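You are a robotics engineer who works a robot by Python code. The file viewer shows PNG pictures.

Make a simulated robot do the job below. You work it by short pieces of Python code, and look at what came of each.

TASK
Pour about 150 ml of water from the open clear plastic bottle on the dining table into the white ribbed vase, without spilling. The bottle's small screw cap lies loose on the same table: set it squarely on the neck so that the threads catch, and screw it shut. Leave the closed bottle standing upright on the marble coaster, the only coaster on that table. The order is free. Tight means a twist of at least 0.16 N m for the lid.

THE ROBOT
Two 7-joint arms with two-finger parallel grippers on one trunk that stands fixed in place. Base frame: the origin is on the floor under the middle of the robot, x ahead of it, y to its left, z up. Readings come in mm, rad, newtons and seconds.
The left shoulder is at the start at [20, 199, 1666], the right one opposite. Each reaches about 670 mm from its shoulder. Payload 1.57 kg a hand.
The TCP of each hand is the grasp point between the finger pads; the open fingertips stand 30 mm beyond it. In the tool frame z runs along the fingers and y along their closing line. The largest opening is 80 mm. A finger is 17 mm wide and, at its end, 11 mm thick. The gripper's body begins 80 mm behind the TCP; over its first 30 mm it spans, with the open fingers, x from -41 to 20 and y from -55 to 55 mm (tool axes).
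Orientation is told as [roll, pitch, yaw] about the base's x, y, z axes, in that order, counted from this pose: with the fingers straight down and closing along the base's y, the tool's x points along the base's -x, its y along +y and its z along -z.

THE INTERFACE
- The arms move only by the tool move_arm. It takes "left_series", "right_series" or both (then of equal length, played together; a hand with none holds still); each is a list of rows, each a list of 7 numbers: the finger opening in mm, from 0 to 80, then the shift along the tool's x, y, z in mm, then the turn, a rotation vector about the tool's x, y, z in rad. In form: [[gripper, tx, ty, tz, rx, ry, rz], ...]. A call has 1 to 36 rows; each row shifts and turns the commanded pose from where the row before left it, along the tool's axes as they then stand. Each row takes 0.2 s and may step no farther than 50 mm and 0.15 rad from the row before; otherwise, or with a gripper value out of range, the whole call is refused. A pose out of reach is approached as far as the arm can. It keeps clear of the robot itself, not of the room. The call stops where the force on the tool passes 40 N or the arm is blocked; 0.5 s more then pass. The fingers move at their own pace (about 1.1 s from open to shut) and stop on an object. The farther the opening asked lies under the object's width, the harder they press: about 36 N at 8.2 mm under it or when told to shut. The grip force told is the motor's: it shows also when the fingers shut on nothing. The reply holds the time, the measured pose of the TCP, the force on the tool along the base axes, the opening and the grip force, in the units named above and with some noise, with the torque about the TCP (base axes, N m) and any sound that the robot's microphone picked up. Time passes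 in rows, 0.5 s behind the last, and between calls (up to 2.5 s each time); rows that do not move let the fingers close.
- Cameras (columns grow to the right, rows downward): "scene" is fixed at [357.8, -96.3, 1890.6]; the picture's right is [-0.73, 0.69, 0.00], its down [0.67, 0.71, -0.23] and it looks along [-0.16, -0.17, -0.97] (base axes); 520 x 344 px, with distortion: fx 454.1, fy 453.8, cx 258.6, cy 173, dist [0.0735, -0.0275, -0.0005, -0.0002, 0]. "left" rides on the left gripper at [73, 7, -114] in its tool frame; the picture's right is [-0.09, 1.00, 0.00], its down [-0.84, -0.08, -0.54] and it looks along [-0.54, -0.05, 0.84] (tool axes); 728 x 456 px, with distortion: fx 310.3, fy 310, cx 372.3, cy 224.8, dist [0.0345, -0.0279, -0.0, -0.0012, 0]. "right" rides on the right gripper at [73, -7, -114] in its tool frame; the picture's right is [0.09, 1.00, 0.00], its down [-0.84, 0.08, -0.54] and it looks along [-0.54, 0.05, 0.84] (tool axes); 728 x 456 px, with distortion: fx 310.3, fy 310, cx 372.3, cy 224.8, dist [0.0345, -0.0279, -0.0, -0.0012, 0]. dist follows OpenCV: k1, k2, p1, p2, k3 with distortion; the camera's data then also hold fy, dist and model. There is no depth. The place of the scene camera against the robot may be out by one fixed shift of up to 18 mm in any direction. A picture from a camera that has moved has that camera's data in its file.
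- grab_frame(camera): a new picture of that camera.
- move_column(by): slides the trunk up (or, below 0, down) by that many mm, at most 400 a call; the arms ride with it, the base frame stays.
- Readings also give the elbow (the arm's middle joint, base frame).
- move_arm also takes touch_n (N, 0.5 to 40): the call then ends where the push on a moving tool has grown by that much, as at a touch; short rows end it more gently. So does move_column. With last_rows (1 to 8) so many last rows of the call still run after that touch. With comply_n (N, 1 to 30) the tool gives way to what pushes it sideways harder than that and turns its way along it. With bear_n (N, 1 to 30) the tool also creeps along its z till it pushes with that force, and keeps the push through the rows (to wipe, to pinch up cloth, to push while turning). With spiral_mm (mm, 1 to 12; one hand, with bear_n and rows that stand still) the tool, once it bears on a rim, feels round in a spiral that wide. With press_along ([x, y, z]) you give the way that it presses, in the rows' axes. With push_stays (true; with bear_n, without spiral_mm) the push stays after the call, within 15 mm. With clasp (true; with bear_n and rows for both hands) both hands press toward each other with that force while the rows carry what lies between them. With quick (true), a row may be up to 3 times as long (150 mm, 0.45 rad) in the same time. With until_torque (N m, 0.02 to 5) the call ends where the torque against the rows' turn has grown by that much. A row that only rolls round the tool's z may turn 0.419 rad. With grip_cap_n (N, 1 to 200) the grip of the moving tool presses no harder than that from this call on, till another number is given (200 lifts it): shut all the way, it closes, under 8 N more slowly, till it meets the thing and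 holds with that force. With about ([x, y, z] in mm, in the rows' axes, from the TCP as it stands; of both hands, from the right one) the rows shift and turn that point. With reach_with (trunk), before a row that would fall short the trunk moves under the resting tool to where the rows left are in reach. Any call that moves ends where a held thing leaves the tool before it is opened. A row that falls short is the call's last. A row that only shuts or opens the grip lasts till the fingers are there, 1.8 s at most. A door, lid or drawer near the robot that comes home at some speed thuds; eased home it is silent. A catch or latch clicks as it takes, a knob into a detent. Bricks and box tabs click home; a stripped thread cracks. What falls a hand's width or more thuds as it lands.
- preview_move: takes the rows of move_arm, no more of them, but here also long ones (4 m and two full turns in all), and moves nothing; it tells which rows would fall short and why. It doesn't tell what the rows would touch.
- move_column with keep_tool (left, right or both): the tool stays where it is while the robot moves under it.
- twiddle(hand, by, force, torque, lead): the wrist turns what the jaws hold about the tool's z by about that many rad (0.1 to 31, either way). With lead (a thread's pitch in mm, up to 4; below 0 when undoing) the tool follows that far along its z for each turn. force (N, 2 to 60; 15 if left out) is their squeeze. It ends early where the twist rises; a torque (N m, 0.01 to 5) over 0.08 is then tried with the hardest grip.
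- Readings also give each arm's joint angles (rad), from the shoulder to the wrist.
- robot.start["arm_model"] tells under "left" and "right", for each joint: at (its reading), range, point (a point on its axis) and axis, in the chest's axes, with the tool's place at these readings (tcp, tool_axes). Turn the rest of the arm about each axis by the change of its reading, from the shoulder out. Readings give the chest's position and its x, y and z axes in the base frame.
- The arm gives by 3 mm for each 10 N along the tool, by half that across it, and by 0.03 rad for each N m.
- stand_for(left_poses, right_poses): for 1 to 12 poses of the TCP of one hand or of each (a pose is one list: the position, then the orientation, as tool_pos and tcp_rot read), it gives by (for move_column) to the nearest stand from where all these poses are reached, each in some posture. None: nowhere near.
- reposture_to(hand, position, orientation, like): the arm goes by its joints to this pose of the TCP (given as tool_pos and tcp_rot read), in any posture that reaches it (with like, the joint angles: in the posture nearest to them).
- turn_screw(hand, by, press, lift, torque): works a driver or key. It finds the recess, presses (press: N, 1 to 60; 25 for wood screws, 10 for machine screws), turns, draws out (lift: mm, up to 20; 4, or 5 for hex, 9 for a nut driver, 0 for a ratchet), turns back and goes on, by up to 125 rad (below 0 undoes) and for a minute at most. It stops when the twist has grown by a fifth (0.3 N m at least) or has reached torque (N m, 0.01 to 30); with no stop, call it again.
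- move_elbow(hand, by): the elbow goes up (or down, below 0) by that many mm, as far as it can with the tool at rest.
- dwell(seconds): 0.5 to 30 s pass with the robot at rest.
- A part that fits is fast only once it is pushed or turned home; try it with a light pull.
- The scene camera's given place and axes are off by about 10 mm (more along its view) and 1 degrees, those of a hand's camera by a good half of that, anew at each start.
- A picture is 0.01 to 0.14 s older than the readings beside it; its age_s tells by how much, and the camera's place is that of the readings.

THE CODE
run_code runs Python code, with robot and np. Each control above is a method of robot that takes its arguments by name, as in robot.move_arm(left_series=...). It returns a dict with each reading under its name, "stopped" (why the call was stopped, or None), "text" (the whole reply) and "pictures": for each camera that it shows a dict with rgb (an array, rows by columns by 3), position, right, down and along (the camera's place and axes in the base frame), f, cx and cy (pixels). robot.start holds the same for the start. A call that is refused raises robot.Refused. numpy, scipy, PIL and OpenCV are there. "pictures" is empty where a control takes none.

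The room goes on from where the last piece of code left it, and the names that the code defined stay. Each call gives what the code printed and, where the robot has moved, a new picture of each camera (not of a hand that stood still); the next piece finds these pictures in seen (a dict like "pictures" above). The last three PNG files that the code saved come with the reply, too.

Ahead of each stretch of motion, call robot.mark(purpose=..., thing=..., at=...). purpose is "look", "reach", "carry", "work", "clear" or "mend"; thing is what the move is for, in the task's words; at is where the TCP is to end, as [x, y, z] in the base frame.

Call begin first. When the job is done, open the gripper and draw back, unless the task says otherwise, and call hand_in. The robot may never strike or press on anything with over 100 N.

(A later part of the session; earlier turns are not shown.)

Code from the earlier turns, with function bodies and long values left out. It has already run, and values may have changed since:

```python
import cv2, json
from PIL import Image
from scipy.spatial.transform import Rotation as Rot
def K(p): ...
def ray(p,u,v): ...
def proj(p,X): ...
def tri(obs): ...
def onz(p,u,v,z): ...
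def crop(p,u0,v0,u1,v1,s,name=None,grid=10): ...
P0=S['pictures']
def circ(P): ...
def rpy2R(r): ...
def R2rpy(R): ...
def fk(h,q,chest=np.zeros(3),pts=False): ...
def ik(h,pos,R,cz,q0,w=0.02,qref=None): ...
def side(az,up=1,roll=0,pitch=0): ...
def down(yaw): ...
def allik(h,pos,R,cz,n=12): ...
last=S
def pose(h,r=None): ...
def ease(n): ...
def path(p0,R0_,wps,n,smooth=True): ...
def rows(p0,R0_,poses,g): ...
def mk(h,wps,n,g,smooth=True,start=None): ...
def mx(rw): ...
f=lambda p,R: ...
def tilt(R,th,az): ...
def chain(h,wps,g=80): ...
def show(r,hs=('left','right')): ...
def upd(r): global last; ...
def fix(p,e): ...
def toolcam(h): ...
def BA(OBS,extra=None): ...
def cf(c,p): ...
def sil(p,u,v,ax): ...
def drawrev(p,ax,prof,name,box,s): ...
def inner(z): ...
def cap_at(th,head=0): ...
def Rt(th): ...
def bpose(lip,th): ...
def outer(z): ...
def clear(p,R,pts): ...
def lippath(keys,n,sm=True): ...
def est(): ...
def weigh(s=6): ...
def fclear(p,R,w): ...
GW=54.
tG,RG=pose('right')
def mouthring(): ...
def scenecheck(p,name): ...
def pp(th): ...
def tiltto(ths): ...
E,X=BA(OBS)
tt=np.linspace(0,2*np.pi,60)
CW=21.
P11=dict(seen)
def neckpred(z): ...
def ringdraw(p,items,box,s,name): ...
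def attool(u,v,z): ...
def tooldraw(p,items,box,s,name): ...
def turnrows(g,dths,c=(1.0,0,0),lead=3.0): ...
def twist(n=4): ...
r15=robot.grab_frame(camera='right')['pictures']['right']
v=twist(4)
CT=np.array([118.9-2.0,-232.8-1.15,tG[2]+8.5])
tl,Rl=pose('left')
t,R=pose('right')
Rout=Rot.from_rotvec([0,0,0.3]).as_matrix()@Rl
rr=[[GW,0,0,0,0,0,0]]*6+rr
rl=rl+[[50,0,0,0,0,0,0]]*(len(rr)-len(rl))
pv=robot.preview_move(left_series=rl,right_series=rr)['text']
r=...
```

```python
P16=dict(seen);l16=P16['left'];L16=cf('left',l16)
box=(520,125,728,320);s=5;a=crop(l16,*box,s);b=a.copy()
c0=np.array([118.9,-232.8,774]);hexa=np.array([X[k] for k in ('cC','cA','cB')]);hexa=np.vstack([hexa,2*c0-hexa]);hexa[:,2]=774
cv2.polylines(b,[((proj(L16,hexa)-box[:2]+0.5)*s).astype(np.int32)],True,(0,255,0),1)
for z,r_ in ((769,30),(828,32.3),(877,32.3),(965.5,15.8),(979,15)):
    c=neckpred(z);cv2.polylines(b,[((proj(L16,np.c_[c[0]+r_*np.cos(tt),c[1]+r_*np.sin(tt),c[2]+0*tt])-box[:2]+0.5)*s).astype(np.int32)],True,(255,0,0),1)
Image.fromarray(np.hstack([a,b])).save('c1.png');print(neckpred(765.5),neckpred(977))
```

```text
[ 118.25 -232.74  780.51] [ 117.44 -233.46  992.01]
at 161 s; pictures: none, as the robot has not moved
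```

View /workdir/runs/start0/c1.png

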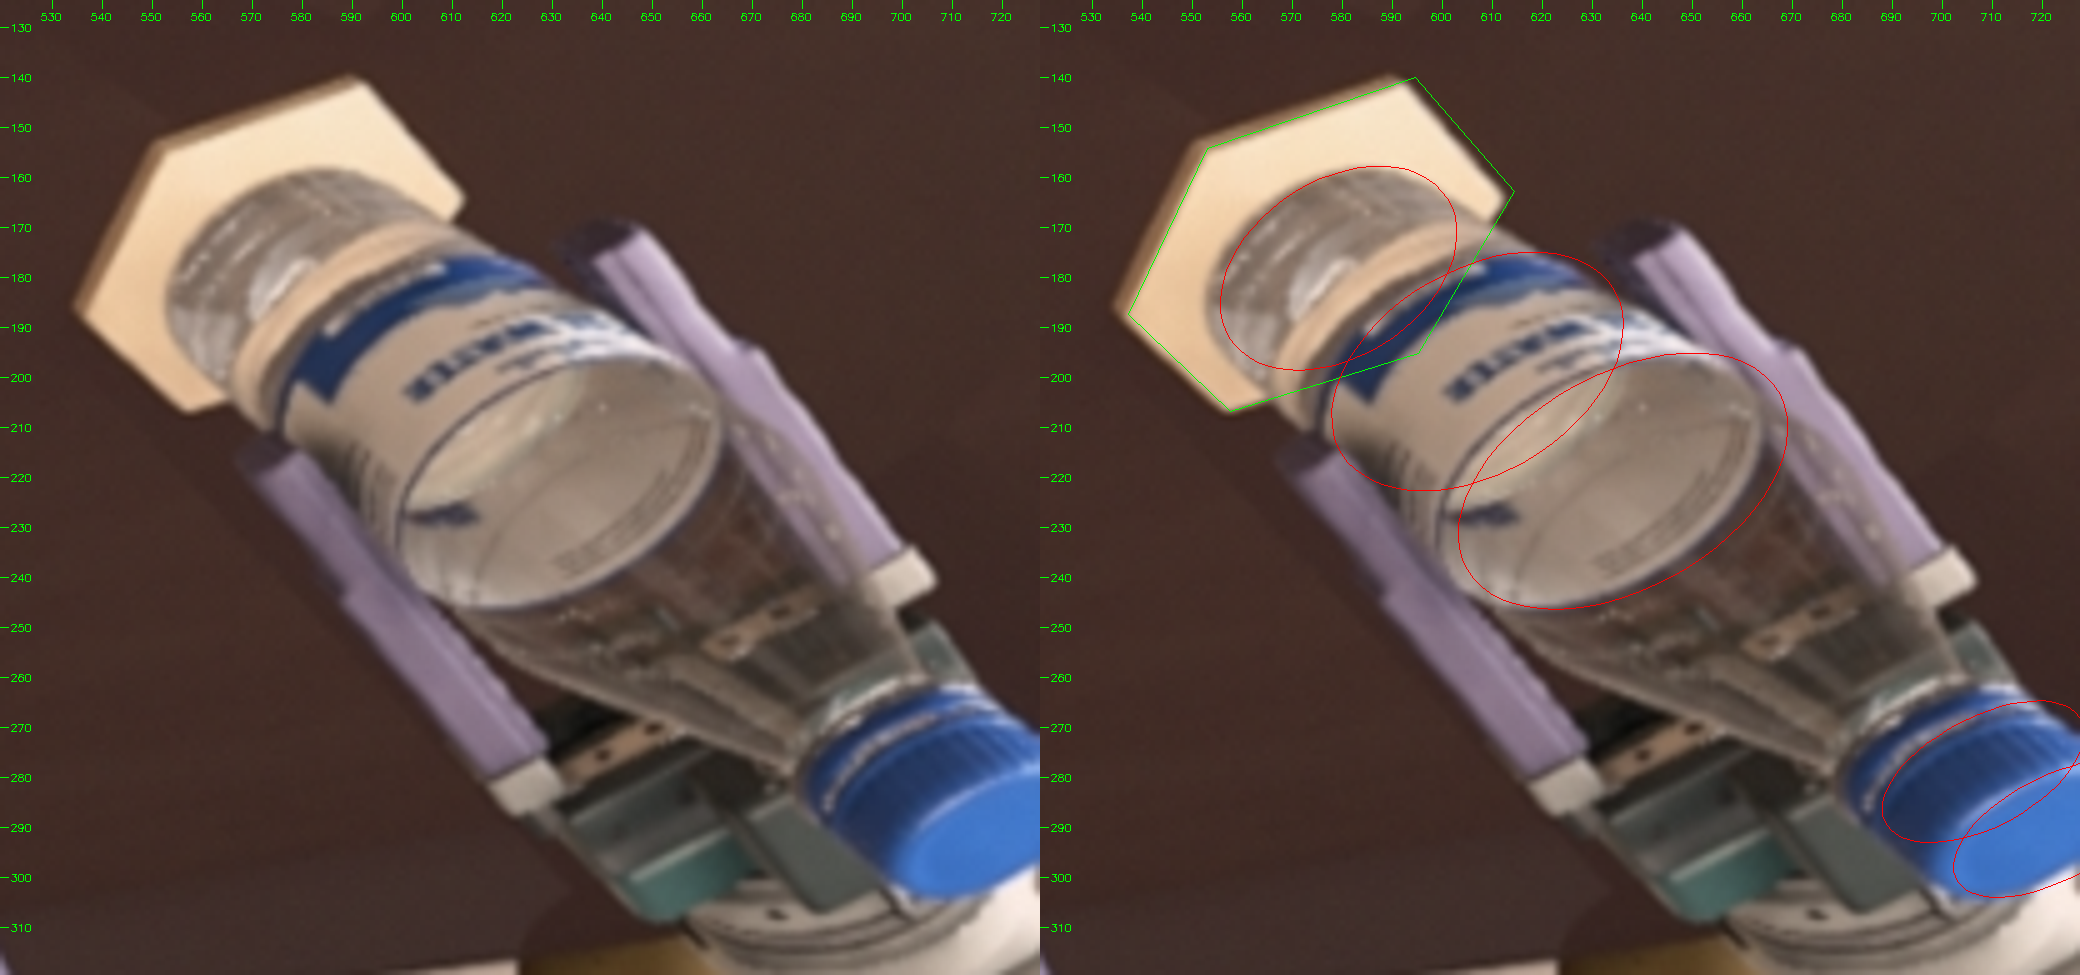

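```python
t,R=pose('right')
r=upd(robot.move_arm(right_series=mk('right',[([CT[0],CT[1],CT[2]-4],RG)],6,GW,False),touch_n=2.5));show(r,['right']);w=weigh(1);print(w)
t,R=pose('right')
out=mk('right',[(t-60*R[:,2],R),(t-105*R[:,2]+[0,0,12],R)],9,80)
pv=robot.preview_move(right_series=out)['text'];print(pv)
if w[2]>-1.3 and 'every row' in pv:
    robot.mark(purpose='clear',thing='closed bottle on the marble coaster',at=[float(x) for x in t-105*R[:,2]+[0,0,12]])
    r=upd(robot.move_arm(right_series=[[80,0,0,0,0,0,0]]));show(r,['right'])
    if r['right_width']>76:
        r=upd(robot.move_arm(right_series=out));print(r['text'])
```

```text
t 162.9 stopped stopped in row 6 (right hand): the force on the tool changed by as much as was asked; the commanded pose now lies on the row's line, as far along as the tool got
right [116.6, -233.1, 864.5] [0.005, -1.302, 0.525] F [0.6, -0.1, 0.3] T [0.03, -0.01, 0.02] w 63.1 g 33.8 q [-0.45, 0.675, -0.93, 0.887, 0.574, 1.229, -0.063]
[0.12, 0.1, -0.15]
every row is in reach
t 164.6 stopped None
right [116.6, -233.0, 864.5] [0.005, -1.302, 0.525] F [0.1, -0.4, 0.6] T [0.01, 0.01, 0.01] w 80.0 g 0.1 q [-0.45, 0.675, -0.93, 0.887, 0.574, 1.229, -0.063]
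t: 166.8
left_tool_pos: [294.2, 10.5, 1060.6]
left_tcp_rot: [0.003, -0.003, 2.974]
left_wrist_force: [0.3, 0.1, 0.1]
left_wrist_torque: [0.0, 0.05, 0.03]
left_width: 49.5
left_grip_force: 0.1
left_joint angles: [1.307, 0.234, -1.511, 1.731, 1.318, -1.604, -1.824]
left_elbow: [254.1, 227.0, 1268.0]
right_tool_pos: [29.2, -284.9, 905.0]
right_tcp_rot: [0.005, -1.3, 0.525]
right_wrist_force: [0.2, -0.3, -1.0]
right_wrist_torque: [0.0, -0.03, -0.03]
right_width: 80.0
right_grip_force: 0.0
right_joint angles: [-0.672, 0.744, -0.902, 0.775, 0.581, 1.534, -0.04]
right_elbow: [-86.6, -344.3, 1167.0]
right joints allow a turn about the tool's z of: [3.142, -3.142]
trunk travel left (down, up): [-705.0, 535.0]
chest position: [-0.3, 0.1, 1329.6]
chest axes: [[1.0, 0.0, 0.0001], [0.0, 1.0, 0.0], [-0.0001, 0.0, 1.0]]
at 167 s; pictures: scene, right
```

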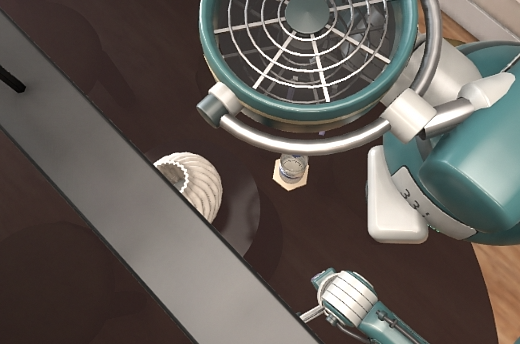

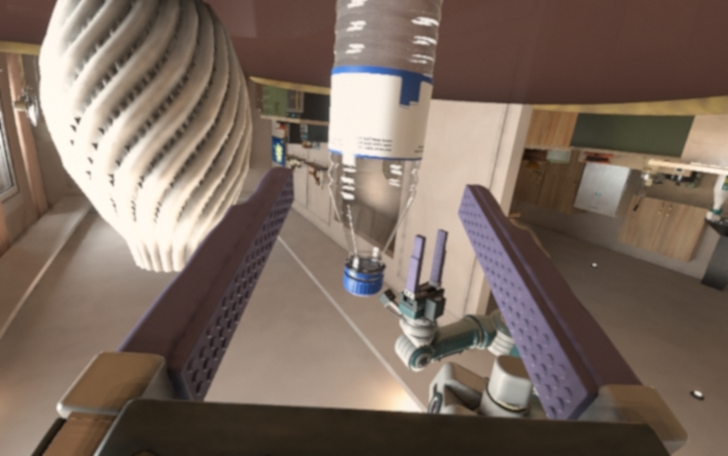

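```python
P17=dict(seen);r17=P17['right'];l17=robot.grab_frame(camera='left')['pictures']['left']
Image.fromarray(np.hstack([crop(r17,330,240,400,310,11)[::-1,::-1],crop(l17,658,240,728,310,11)])).save('c1.png')
Image.fromarray(np.hstack([crop(P0['scene'],130,130,350,290,4),crop(P17['scene'],130,130,350,290,4)])).save('c2.png')
crop(l17,480,0,728,330,3,'c3.png',grid=20)
R17=cf('right',r17);axf=np.array([118.6,-232.])
for uv in [(344.5,272),(384,275),(344.5,287),(382,289),(330,150),(424,155),(336,5),(443,5)]: print(uv,sil(R17,*uv,axf))
```

```text
(344.5, 272) (978.8, -15.1)
(384, 275) (978.4, 15.9)
(344.5, 287) (992.0, -14.3)
(382, 289) (990.8, 15.6)
(330, 150) (886.7, -30.6)
(424, 155) (884.2, 34.0)
(336, 5) (802.6, -30.7)
(443, 5) (797.5, 33.1)
at 167 s; pictures: c1.png, c2.png, c3.png
```

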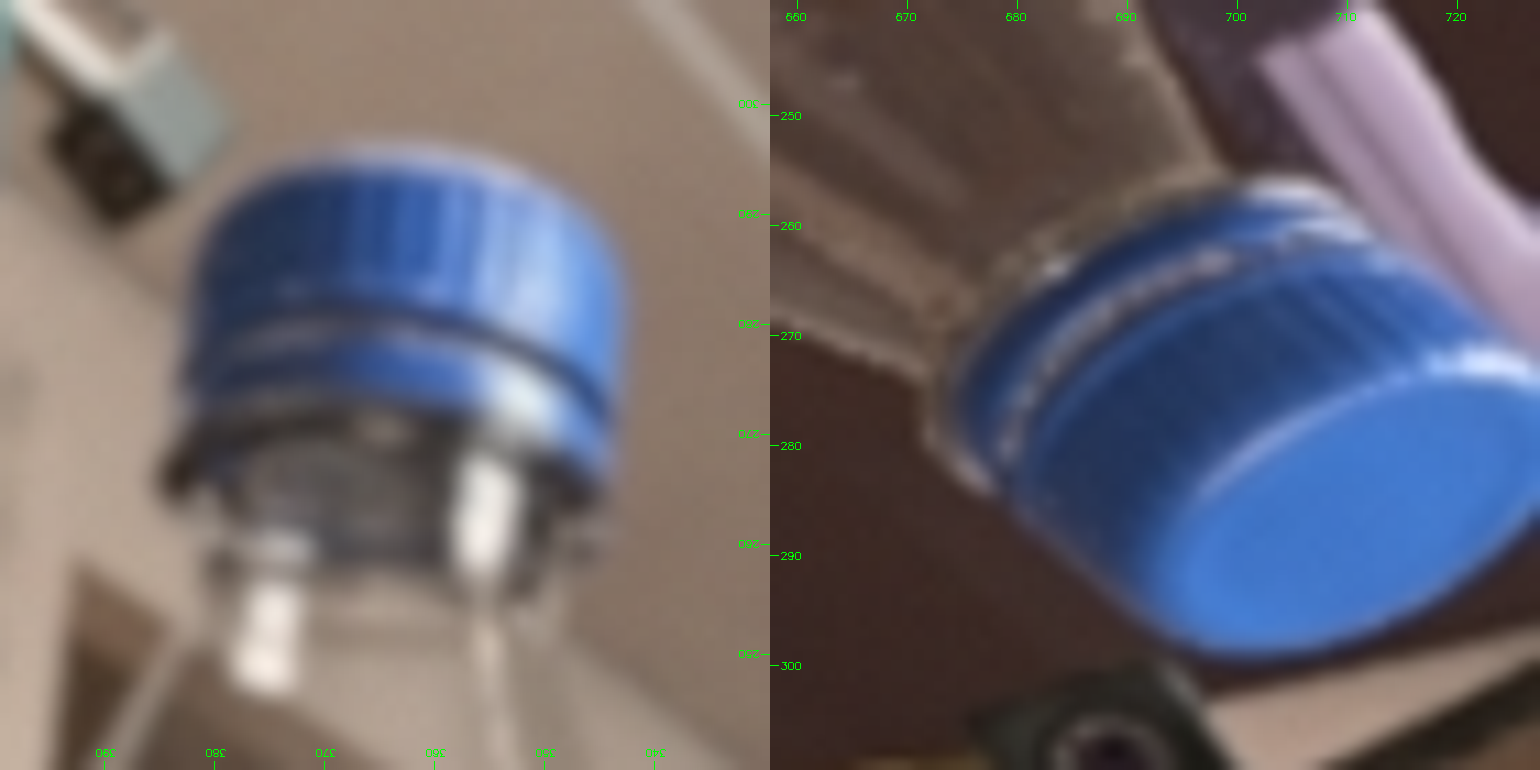

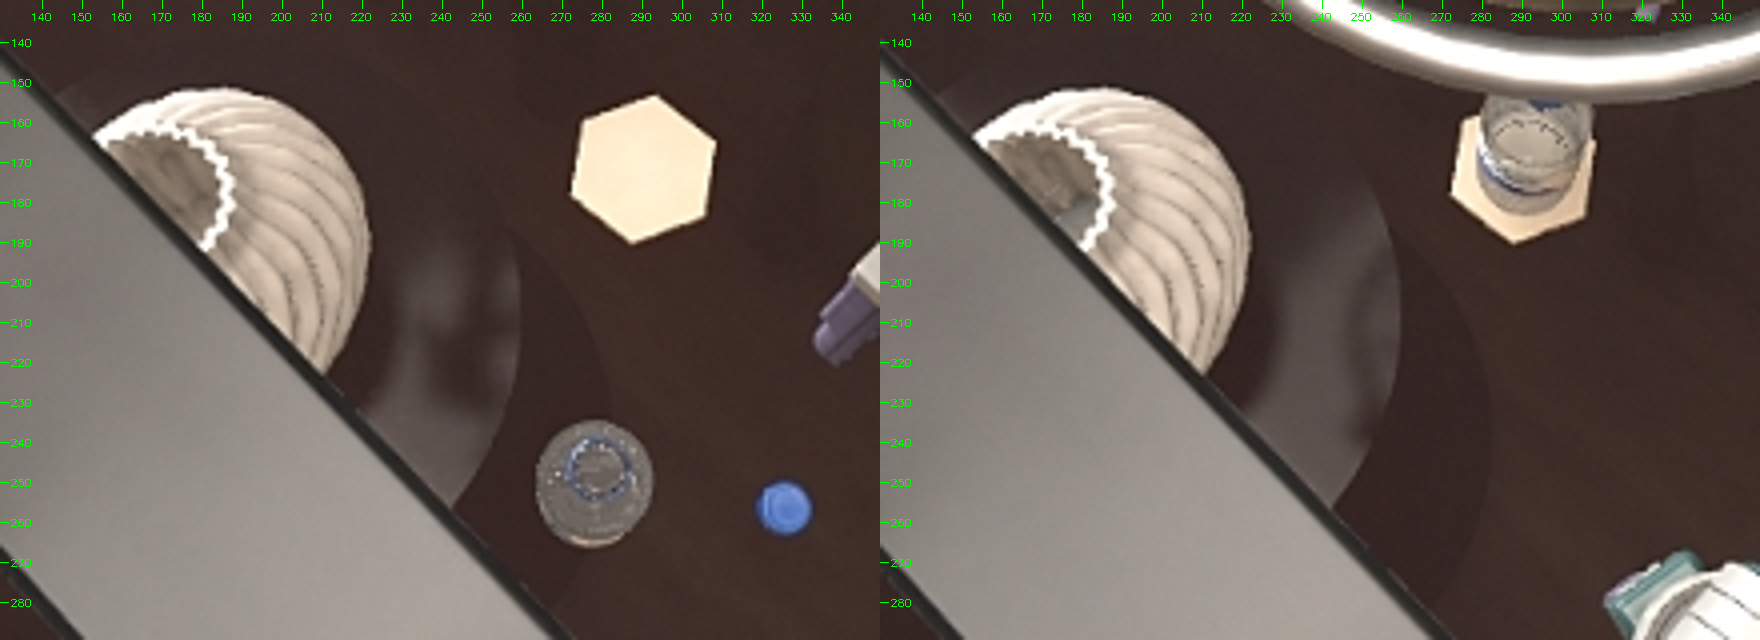

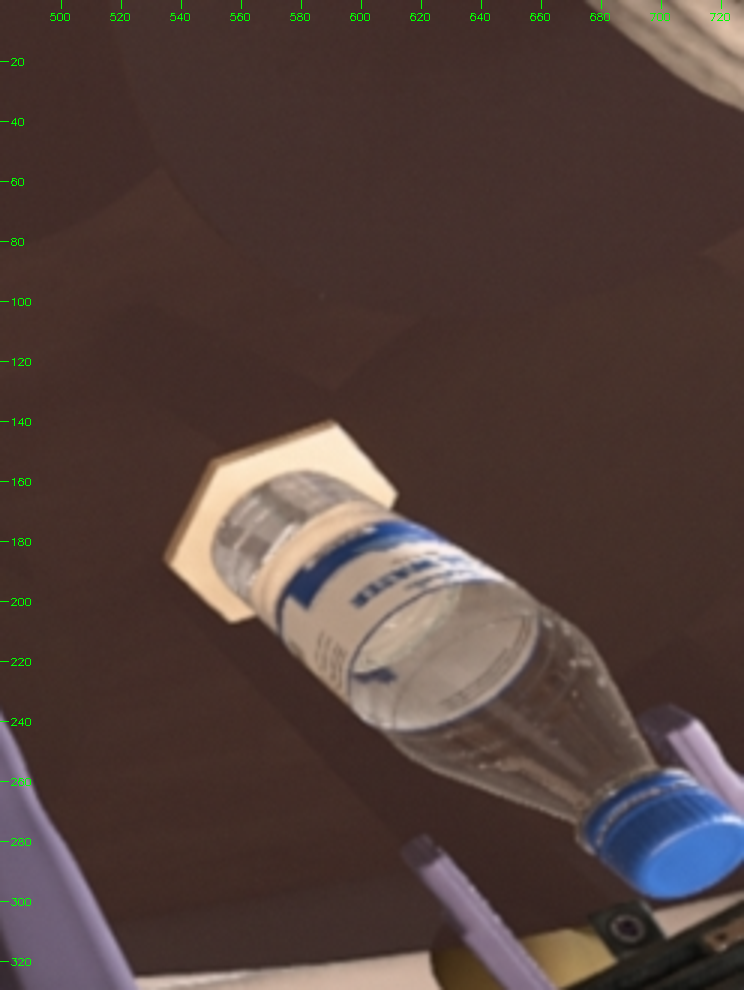

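Request:
hand_in()

```text
Handed in.
```

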